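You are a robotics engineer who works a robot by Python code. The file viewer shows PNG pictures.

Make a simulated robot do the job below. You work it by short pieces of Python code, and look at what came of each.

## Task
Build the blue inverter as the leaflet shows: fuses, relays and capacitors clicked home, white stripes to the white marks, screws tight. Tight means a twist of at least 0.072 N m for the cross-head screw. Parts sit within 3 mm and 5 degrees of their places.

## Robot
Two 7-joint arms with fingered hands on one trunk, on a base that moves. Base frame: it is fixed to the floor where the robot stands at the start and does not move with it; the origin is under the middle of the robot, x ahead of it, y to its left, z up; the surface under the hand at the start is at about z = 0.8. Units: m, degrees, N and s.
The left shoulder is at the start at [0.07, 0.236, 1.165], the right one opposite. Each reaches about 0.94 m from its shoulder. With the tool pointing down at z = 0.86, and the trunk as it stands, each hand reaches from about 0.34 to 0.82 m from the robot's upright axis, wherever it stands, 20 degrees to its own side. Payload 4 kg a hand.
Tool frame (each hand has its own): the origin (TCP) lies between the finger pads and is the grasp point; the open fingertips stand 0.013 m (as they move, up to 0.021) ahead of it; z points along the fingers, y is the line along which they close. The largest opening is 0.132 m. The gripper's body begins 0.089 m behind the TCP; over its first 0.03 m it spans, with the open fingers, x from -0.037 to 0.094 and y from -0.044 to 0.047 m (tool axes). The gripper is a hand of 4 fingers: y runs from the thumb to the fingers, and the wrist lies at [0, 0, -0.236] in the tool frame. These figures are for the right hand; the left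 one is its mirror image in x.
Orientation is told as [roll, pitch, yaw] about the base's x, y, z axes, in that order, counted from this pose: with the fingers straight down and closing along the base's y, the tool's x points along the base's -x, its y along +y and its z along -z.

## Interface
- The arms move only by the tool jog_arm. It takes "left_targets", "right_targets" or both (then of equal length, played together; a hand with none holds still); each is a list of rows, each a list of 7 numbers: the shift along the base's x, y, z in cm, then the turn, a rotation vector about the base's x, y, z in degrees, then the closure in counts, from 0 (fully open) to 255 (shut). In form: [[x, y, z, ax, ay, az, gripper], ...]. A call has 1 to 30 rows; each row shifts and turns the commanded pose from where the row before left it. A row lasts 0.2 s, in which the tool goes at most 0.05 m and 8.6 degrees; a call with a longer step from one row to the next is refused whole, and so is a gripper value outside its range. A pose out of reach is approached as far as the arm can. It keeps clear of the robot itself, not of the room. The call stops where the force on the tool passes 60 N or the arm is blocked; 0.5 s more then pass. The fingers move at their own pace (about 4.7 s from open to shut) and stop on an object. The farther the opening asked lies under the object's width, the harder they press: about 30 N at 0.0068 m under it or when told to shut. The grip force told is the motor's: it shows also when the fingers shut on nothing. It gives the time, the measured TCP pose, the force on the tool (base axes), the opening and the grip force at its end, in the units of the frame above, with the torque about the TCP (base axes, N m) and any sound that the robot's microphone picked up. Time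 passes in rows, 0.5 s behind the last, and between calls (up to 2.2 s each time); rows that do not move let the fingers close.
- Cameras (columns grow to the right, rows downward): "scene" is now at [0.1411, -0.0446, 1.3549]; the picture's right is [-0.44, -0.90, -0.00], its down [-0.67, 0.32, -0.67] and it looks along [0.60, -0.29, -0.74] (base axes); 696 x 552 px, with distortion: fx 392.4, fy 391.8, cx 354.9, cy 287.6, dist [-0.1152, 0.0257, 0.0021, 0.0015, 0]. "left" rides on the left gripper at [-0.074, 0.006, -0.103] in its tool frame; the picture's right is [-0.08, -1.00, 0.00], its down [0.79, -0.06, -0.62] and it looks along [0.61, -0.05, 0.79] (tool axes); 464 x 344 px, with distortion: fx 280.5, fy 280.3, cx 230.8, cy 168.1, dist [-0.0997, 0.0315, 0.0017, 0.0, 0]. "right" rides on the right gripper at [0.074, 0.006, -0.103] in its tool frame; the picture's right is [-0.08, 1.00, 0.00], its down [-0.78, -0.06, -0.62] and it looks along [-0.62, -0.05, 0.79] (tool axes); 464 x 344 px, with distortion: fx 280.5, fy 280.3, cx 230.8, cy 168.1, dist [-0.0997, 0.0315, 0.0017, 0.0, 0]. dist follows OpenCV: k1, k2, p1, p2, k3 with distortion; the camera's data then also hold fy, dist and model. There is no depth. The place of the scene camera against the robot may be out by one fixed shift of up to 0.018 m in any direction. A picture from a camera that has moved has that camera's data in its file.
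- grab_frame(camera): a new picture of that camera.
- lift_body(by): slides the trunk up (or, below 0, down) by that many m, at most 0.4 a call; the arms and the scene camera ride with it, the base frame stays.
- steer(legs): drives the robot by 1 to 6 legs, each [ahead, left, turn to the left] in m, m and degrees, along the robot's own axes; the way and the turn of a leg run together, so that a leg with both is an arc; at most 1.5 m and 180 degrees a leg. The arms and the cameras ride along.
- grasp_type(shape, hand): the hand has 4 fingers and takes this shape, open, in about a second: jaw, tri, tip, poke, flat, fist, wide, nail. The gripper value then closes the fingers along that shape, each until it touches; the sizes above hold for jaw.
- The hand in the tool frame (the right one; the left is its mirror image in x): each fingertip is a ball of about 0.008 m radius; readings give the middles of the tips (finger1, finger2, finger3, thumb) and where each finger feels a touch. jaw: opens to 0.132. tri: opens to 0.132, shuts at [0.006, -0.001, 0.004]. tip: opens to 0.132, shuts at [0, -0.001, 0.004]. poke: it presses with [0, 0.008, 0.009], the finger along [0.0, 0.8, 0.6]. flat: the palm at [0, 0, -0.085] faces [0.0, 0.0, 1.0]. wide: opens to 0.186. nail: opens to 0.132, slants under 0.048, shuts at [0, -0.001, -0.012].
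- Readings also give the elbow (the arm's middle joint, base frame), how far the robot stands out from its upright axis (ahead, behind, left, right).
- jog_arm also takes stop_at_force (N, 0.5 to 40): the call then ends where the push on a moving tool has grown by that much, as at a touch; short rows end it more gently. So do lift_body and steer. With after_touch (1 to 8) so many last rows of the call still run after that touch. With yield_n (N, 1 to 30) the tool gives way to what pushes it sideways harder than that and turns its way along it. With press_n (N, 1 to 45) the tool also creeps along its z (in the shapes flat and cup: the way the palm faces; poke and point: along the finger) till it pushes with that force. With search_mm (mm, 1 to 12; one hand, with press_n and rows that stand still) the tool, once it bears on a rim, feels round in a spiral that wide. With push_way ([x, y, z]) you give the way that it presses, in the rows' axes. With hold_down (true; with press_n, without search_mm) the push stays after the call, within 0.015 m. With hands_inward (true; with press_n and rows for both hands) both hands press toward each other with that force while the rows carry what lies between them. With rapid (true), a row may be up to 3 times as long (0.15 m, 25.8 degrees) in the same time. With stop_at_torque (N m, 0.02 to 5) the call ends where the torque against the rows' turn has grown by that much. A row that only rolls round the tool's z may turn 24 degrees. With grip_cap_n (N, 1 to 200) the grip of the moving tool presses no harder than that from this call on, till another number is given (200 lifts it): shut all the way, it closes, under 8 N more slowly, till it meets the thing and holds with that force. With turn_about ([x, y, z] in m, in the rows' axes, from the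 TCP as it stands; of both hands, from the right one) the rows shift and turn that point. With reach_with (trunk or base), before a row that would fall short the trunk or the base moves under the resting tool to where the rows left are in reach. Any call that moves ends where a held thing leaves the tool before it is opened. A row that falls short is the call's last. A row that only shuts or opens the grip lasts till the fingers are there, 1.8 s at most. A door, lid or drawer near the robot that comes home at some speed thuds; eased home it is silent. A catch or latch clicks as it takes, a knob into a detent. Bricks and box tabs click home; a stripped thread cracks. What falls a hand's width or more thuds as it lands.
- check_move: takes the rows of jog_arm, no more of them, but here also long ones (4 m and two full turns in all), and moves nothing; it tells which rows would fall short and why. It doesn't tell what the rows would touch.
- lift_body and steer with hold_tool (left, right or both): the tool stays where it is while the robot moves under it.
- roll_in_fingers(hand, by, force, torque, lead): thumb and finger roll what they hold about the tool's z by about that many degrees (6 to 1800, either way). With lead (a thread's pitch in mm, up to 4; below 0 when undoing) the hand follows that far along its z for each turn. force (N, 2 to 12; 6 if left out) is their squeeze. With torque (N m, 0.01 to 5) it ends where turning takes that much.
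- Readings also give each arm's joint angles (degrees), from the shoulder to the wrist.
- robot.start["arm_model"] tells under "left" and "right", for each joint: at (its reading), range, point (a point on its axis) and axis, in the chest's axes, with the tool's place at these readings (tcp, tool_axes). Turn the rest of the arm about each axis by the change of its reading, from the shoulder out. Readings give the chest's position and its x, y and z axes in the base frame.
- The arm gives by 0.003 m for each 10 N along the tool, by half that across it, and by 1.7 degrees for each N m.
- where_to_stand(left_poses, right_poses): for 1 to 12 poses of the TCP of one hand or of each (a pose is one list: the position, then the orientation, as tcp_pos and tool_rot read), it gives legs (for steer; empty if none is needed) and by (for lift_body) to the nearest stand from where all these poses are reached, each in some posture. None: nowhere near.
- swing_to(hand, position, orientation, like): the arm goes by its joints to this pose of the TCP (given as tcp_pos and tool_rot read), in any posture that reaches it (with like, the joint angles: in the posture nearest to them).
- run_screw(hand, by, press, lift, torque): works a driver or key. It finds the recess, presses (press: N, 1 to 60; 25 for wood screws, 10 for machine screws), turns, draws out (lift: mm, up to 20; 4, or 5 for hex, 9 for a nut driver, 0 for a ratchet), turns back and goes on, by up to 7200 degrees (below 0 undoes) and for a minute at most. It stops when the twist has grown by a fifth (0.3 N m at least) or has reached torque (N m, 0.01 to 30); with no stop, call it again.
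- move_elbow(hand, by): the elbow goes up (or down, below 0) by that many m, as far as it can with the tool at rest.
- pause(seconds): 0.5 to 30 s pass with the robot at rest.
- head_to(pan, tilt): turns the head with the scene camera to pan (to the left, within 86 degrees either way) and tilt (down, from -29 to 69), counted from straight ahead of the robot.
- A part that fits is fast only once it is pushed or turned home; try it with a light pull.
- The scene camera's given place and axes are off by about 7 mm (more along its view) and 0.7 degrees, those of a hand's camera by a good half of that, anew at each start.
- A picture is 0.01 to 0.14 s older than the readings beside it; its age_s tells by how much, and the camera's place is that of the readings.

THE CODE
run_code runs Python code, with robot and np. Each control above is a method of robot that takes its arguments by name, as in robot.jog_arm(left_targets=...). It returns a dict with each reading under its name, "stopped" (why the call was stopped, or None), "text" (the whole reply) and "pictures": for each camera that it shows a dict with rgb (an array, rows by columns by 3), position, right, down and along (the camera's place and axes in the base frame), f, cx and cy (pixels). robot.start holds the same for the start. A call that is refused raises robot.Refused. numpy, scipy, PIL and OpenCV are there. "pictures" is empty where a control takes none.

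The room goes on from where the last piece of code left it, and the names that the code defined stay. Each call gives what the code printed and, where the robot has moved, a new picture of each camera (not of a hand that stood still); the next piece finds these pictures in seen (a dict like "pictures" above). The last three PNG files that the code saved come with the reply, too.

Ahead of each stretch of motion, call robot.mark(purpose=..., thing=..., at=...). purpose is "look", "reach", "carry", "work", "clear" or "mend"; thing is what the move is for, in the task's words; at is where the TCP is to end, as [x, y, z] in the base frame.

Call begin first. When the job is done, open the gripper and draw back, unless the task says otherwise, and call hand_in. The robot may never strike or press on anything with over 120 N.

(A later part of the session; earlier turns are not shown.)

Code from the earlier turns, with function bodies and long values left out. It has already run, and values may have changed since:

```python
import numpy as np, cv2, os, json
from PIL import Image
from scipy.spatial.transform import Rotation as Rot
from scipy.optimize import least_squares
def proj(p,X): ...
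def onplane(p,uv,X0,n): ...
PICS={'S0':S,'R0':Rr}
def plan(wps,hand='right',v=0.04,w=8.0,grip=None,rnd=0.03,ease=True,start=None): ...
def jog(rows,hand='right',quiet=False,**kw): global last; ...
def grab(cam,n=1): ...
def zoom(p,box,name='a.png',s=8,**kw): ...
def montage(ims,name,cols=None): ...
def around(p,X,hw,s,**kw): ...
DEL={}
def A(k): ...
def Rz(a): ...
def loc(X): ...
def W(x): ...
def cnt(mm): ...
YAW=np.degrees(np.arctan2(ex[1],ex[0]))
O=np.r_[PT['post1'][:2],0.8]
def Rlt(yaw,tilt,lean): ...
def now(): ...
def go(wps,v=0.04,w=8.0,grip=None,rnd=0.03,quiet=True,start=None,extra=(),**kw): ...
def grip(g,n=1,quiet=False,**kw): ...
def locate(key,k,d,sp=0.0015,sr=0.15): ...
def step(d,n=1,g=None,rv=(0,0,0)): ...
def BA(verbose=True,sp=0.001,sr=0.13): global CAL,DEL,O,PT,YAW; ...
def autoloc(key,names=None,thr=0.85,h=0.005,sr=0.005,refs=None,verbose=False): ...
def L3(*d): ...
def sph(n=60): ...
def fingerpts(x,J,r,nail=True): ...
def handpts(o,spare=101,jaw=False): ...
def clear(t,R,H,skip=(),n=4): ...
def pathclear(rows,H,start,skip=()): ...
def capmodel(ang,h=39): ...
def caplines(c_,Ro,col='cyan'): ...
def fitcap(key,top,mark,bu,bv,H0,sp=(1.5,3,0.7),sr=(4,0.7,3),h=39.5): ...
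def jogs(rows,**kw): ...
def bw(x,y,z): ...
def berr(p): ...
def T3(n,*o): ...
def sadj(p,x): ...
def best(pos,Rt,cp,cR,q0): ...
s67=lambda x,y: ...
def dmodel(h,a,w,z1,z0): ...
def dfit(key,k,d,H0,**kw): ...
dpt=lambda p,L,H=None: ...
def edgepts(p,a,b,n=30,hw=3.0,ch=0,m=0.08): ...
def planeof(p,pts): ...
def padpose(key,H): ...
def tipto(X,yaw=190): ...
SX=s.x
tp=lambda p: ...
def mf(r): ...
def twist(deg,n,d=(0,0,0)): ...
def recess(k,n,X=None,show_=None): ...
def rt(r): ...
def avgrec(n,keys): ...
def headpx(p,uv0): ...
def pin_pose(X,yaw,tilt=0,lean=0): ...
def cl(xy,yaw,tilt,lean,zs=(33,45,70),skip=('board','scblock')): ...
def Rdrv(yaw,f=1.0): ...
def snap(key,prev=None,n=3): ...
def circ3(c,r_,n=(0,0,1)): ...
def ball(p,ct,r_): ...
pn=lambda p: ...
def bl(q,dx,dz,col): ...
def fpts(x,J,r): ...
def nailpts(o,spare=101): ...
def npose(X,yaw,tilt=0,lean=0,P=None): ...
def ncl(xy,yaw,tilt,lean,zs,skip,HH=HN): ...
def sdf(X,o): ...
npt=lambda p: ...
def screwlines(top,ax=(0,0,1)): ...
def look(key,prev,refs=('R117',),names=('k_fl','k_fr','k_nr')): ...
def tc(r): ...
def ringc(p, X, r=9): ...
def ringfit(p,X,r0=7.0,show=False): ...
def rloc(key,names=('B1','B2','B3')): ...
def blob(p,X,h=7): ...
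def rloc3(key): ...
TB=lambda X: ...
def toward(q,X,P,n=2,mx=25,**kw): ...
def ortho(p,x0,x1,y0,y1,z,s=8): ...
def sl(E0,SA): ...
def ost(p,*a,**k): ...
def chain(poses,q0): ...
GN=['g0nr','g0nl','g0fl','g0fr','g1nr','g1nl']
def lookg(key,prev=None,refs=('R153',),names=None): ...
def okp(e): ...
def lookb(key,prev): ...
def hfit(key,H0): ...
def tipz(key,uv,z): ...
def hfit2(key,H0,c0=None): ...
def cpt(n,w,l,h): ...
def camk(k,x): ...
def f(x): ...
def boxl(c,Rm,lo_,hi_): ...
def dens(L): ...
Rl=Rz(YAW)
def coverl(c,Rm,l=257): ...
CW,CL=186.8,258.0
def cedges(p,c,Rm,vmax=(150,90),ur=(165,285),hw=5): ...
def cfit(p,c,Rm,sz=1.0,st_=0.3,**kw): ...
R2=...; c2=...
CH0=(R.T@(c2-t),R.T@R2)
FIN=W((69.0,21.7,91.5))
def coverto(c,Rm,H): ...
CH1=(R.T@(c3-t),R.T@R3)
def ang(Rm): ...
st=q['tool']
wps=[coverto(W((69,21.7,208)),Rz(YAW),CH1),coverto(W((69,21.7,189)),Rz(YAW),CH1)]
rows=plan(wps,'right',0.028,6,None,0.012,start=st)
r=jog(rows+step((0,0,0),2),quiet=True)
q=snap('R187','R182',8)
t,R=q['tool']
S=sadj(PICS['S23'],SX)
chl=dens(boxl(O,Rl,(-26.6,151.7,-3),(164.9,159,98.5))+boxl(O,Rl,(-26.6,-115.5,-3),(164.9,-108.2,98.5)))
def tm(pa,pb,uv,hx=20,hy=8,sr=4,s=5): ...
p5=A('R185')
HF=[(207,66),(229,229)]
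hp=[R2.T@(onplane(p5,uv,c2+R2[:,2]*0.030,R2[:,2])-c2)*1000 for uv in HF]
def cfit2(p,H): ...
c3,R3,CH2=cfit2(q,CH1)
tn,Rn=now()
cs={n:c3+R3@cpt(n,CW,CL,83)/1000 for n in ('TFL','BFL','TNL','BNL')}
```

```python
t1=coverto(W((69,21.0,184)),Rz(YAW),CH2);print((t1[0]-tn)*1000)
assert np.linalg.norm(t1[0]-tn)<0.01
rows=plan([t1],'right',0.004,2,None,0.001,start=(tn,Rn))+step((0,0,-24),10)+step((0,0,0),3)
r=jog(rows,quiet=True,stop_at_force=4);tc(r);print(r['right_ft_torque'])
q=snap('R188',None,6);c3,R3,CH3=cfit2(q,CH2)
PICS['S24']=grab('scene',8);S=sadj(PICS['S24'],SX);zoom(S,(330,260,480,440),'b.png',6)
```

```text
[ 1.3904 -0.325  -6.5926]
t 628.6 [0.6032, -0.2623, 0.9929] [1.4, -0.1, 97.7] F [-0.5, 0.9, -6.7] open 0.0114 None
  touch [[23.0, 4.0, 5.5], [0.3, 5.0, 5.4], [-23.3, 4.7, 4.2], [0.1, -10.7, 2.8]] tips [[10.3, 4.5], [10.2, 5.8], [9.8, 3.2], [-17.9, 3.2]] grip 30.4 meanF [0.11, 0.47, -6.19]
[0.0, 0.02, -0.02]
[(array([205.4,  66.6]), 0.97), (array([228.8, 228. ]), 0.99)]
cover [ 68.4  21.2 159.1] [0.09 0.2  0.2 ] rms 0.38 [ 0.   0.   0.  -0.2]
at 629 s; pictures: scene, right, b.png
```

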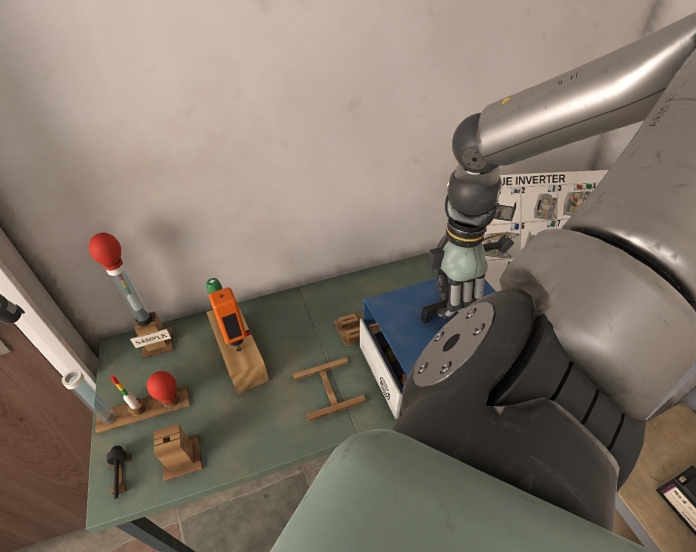

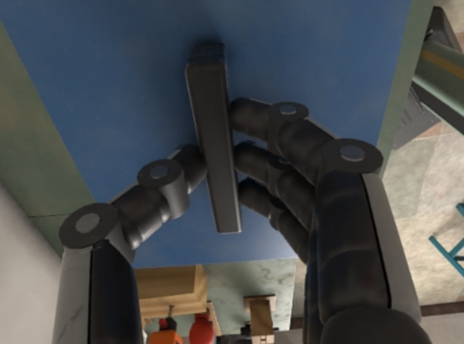

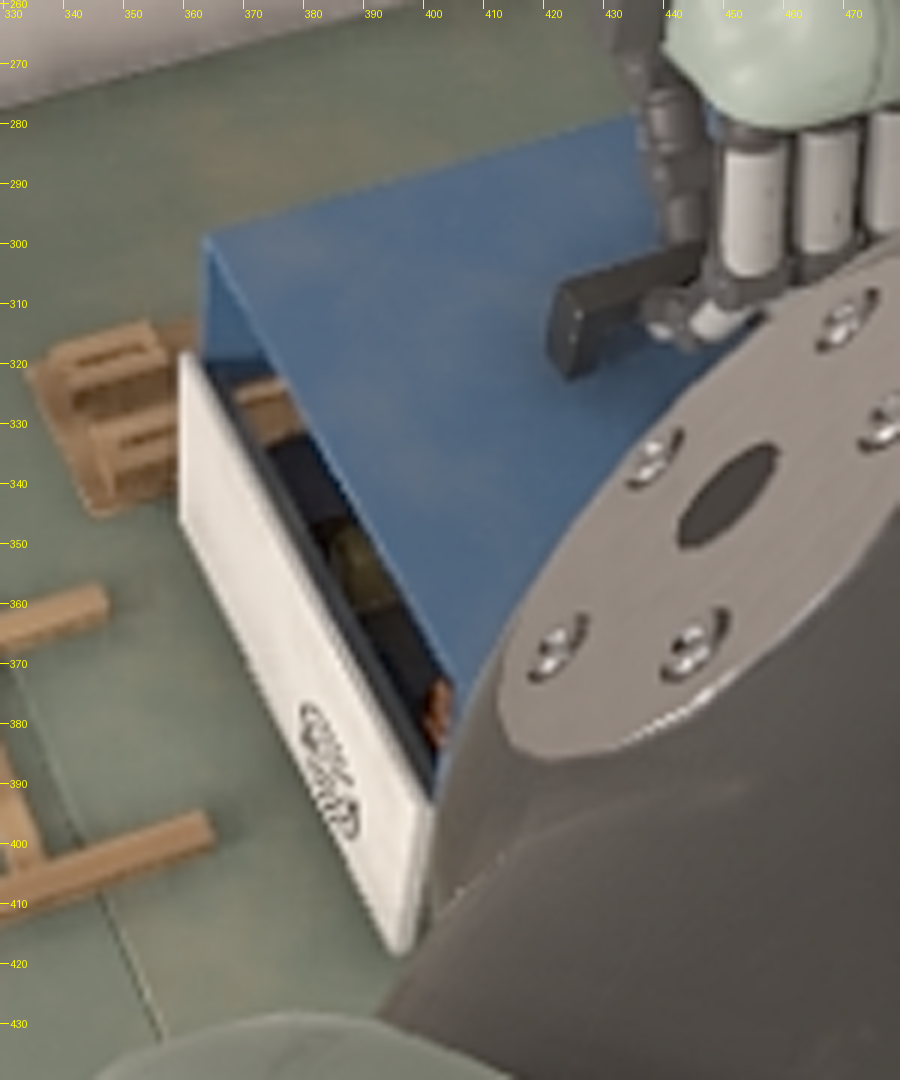

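```python
r=jog(step(L3(0.2,0.3,-61),14)+step((0,0,-10),8),quiet=True,stop_at_force=7);tc(r);print(r['right_ft_torque'],r.get('heard'))
q=snap('R189',None,6);c3,R3,CH4=cfit2(q,CH3)
PICS['S25']=grab('scene',8);S=sadj(PICS['S25'],SX);zoom(S,(330,260,480,440),'b.png',6);zoom(q,(0,0,464,344),'a.png',2,step=20)
```

```text
t 633.1 [0.6039, -0.2624, 0.9285] [1.3, -0.1, 97.7] F [-2.4, -1.0, -4.6] open 0.0118 stopped in row 20 (right hand): the force on the tool changed by as much as was asked; the commanded pose now lies on the row's line, as far along as the tool got
  touch [[23.2, 4.1, 4.9], [-0.8, 3.6, 2.8], [-22.9, 4.8, 4.2], [-0.6, -12.0, 3.0]] tips [[8.1, 5.4], [8.7, 4.6], [9.8, 3.2], [-17.9, 3.2]] grip 30.5 meanF None
[0.05, -0.02, -0.04] None
[(array([205.2,  66.8]), 0.97), (array([228.2, 228.2]), 0.98)]
cover [69.1 21.3 93.7] [ 1.06 -0.01  0.08] rms 0.85 [-0.1 -0.   0.2  2.1]
at 633 s; pictures: scene, right, b.png, a.png
```

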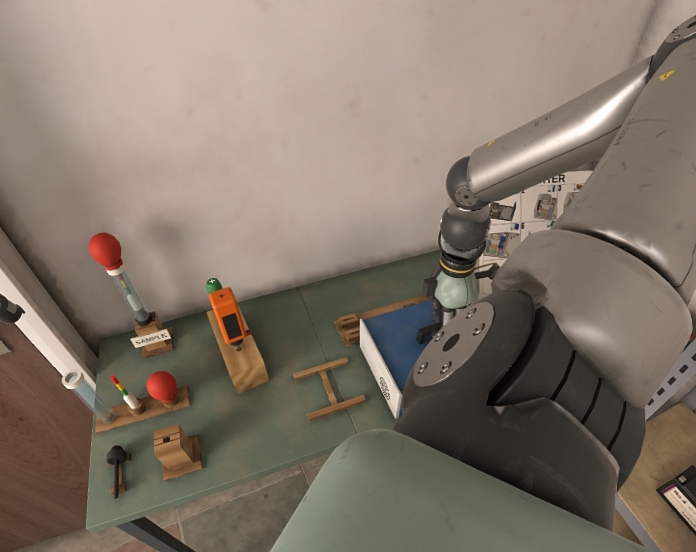

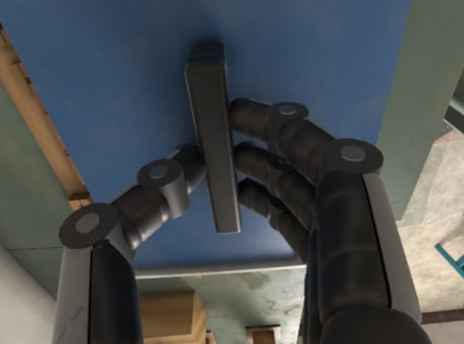

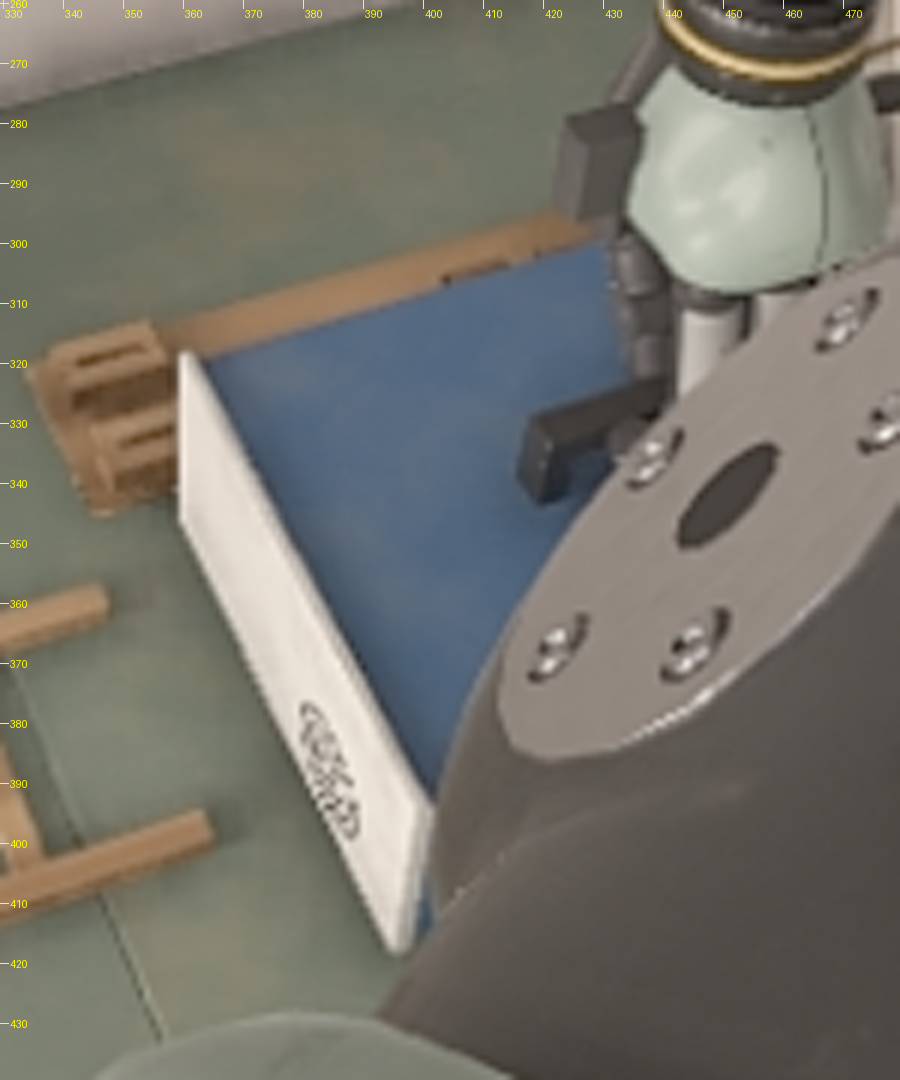

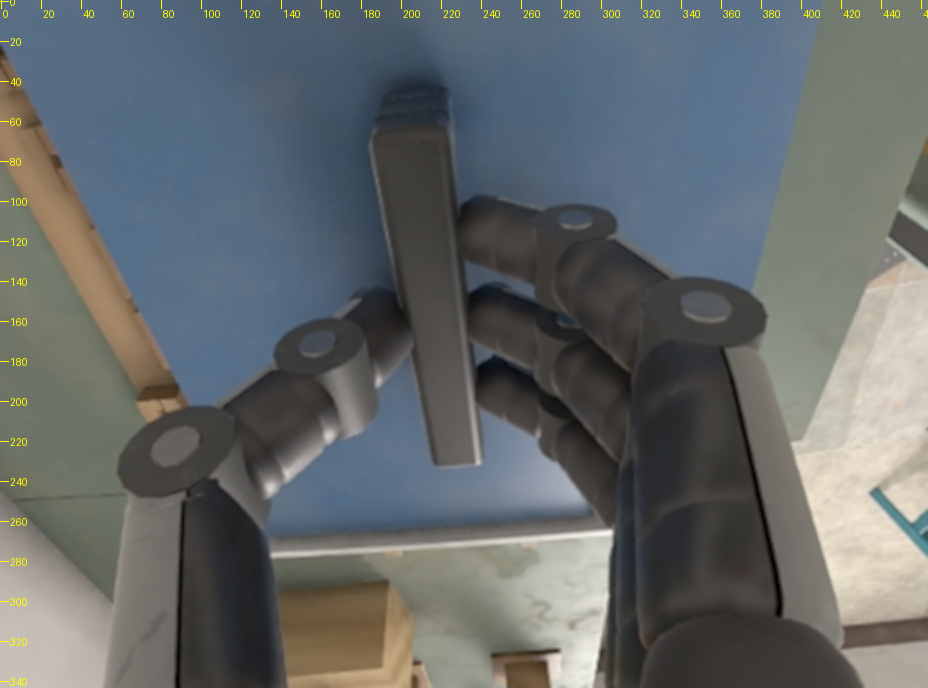

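```python
robot.mark(purpose='work',thing='press blue cover home',at=[0.604,-0.262,0.925])
r=jog(step((0,0,0),7),quiet=True,press_n=14);tc(r);rt(r)
q=snap('R190',None,6);t,R=q['tool'];print(loc(t+R@CH3[0]))
zoom(q,(125,240,315,290),'a.png',6);zoom(A('R189'),(125,240,315,290),'b.png',6)
```

```text
t 634.8 [0.6035, -0.2625, 0.9262] [1.2, -0.1, 97.7] F [-5.8, -0.5, 7.9] open 0.0124 None
  touch [[23.0, 3.4, 4.2], [0.1, 5.4, 4.9], [-22.2, 4.8, 4.4], [0.4, -11.1, 3.4]] tips [[10.3, 4.8], [10.2, 4.3], [9.8, 3.2], [-17.9, 3.2]] grip 29.9 meanF [-4.84, -0.26, 6.16]
['right_mean force: [-4.84, -0.26, 6.16]', 'right_ft_torque: [0.0, -0.05, -0.04]', 'right_opening: 0.0124', 'right_grip_force: 29.9']
[70.41   21.8145 91.569 ]
at 635 s; pictures: scene, a.png, b.png
```

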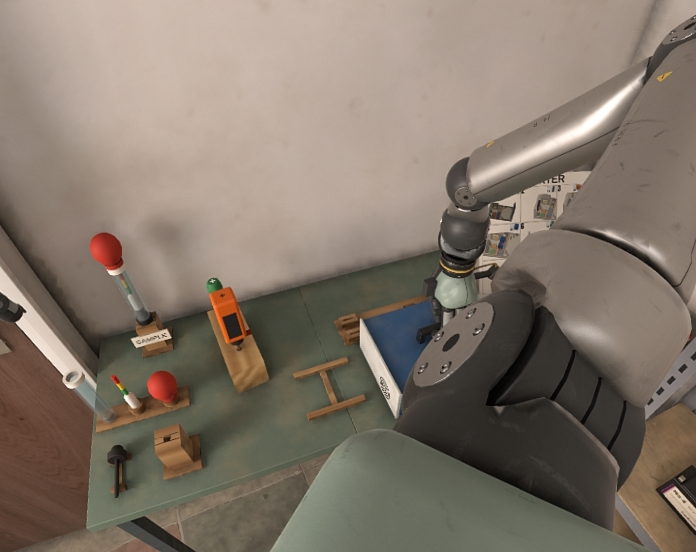

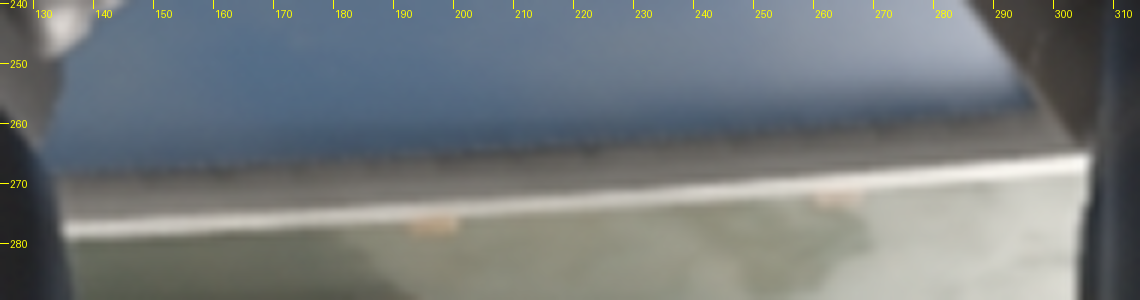

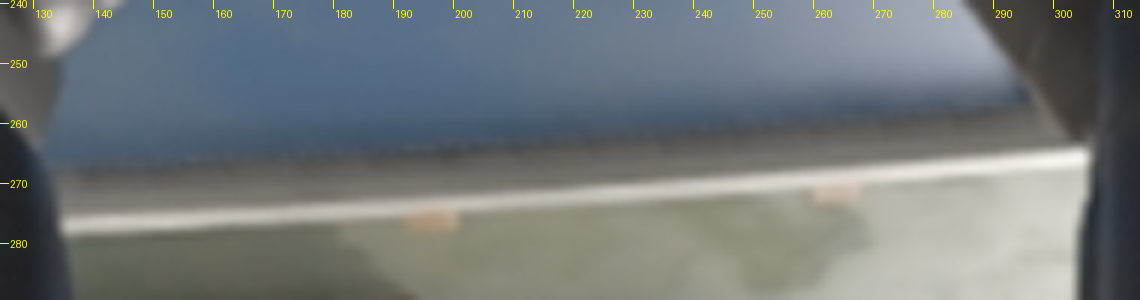

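```python
END=W((45,-75,225))
robot.mark(purpose='clear',thing='blue cover',at=[float(x) for x in END])
r=grip(cnt(56),1,quiet=True);tc(r)
assert r['right_opening']>0.04
st=now()
r=go([(st[0]+[0,0,0.05],None),(END,Rlt(YAW+92,0,0))],v=0.02,grip=0,rnd=0.015,start=st)
q=snap('R191',None,10)
zoom(q,(0,0,464,344),'a.png',3,step=20,pts=[PT[k] for k in ('rof','ron','lof','lon','kh1','kh2','k_nl')])
```

```text
t 637.4 [0.6037, -0.2618, 0.9276] [1.4, -0.2, 97.8] F [-0.2, -0.3, -0.9] open 0.0562 None
  touch [] tips [[36.3, 4.4], [35.6, 4.5], [35.3, 5.0], [-37.5, 3.2]] grip 0.1 meanF [-0.48, 0.39, -0.52]
t 639.8 [0.5977, -0.3598, 1.0184] [-0.2, -0.1, 99.9] F [-0.4, -0.5, -1.2] open 0.1323 None
at 640 s; pictures: scene, right, a.png
```

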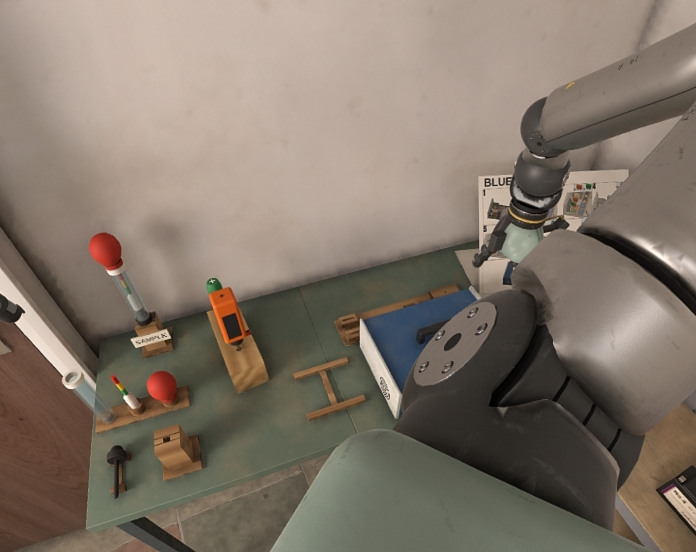

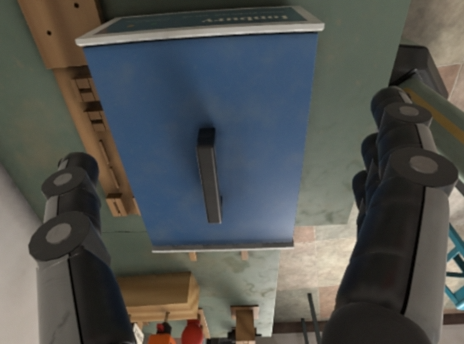

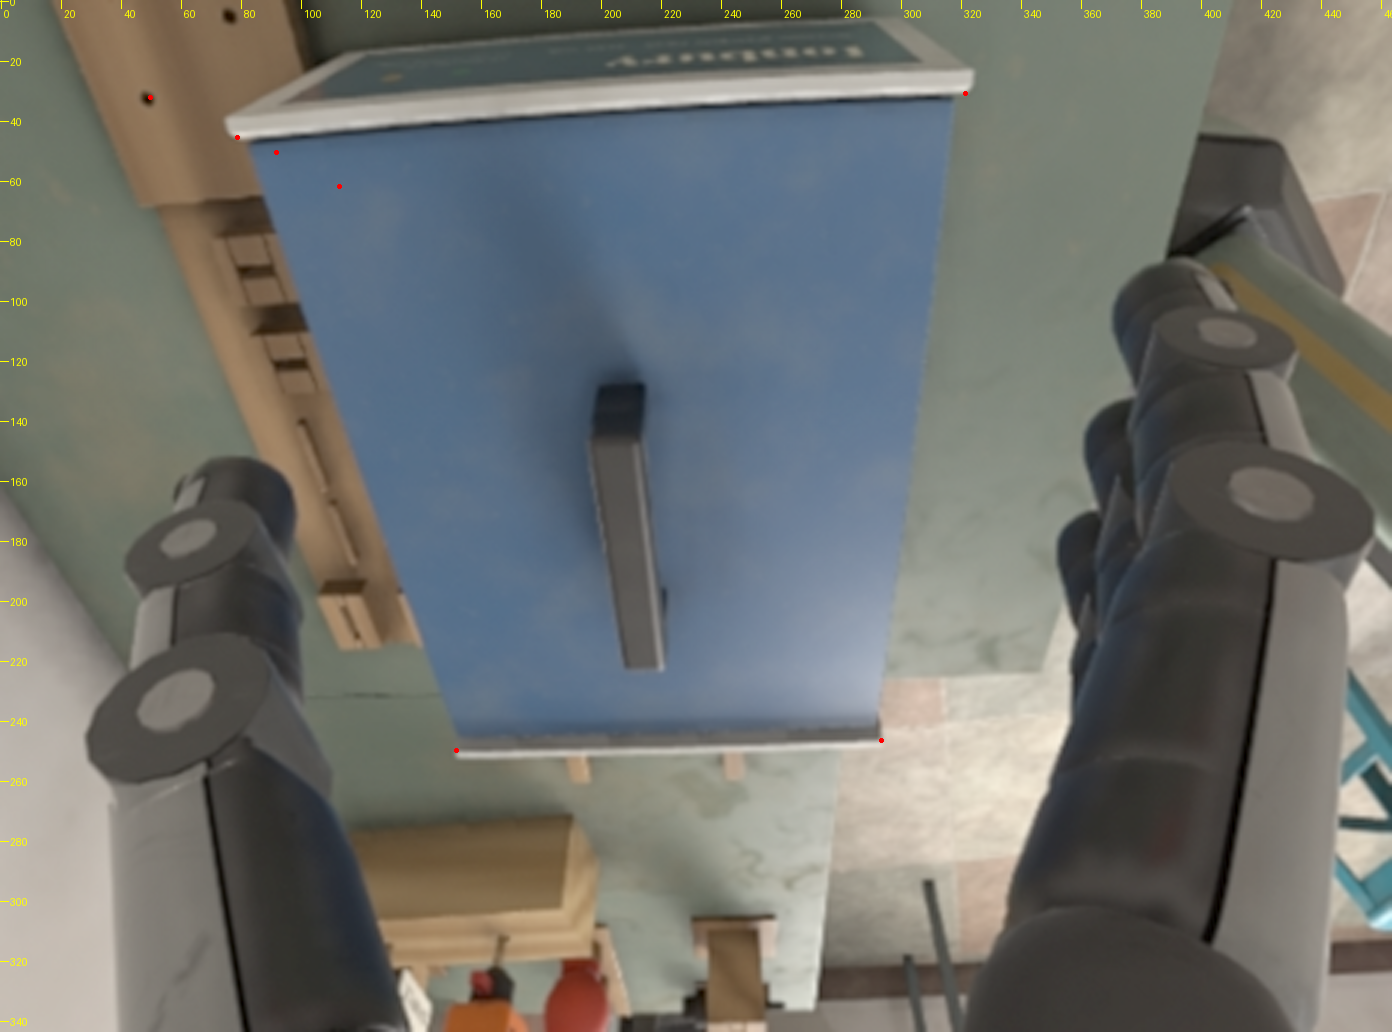

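```python
q=locate('R191',None,dict(kh2=blob(q,PT['kh2'],5),rof=(78.3,46.2),ron=(321.3,31.0),lof=(151.3,250.6),lon=(293.5,246.8)))
cn=dict(TFL=(151.8,245.3),TNL=(292.7,241.3));
def f(x):
    c=W(x[:3]);Rm=Rz(YAW)@Rot.from_rotvec(np.radians(x[3:])).as_matrix()
    ed=EDG;uv=proj(q,c+np.array([e[1] for e in ed])@Rm.T/1000)
    return np.r_[[(u-e[3])@e[4] for u,e in zip(uv,ed)],2*(proj(q,c+Rm@cpt('TFR',CW,CL,83)/1000)-(81.7,47.3)),2*(proj(q,c+Rm@cpt('TNR',CW,CL,83)/1000)-(317.7,32.5))]
EDG=cedges(q,W((69.5,21.7,92)),Rz(YAW),vmax=(250,250),hw=3)
s=least_squares(f,[69,21.7,92,0,0,0],loss='soft_l1');print('cover top centre, tilt',s.x.round(2),np.std(s.fun).round(2))
PICS['S26']=grab('scene',8)
print([(k,np.round(PICS[k]['position'],3).tolist()) for k in PICS if k[0]=='S'][:10])
montage([Image.fromarray(PICS[k]['rgb']) for k in ('S18','S26')],'a.png',2)
```

```text
locate [ 0.2 -0.2 -0.8] [-0.05  0.11 -0.02] res [ 0.3 -0.1 -0.3 -0.1 -0.   0.1  0.1 -0.1  0.   0. ]
cover top centre, tilt [69.38 21.93 93.59 -0.16 -0.1  -0.03] 0.38
[('S0', [0.141, -0.045, 1.355]), ('S1', [0.15, -0.043, 1.361]), ('S2', [0.151, -0.044, 1.361]), ('S3', [0.151, -0.044, 1.361]), ('S4', [0.165, -0.01, 1.362]), ('S5', [0.165, -0.01, 1.362]), ('S6', [0.166, -0.009, 1.361]), ('S7', [0.166, -0.009, 1.361]), ('S18', [0.166, -0.009, 1.362]), ('S35', [0.165, -0.01, 1.361])]
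at 640 s; pictures: a.png
```

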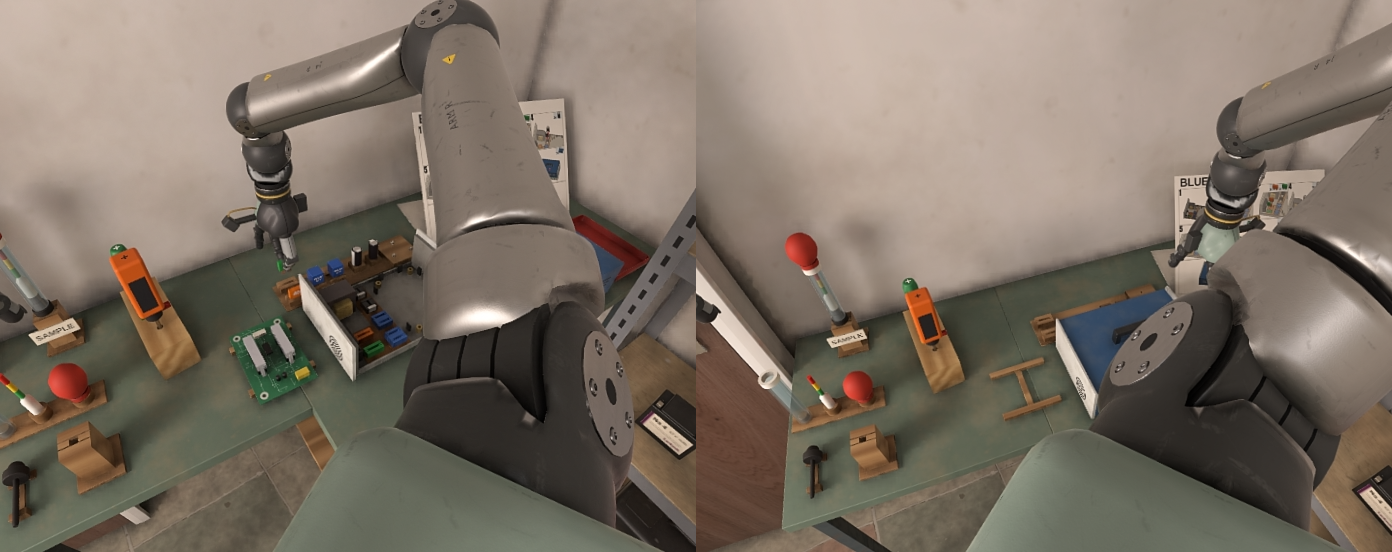

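Request:
hand_in()

```text
Handed in.
```

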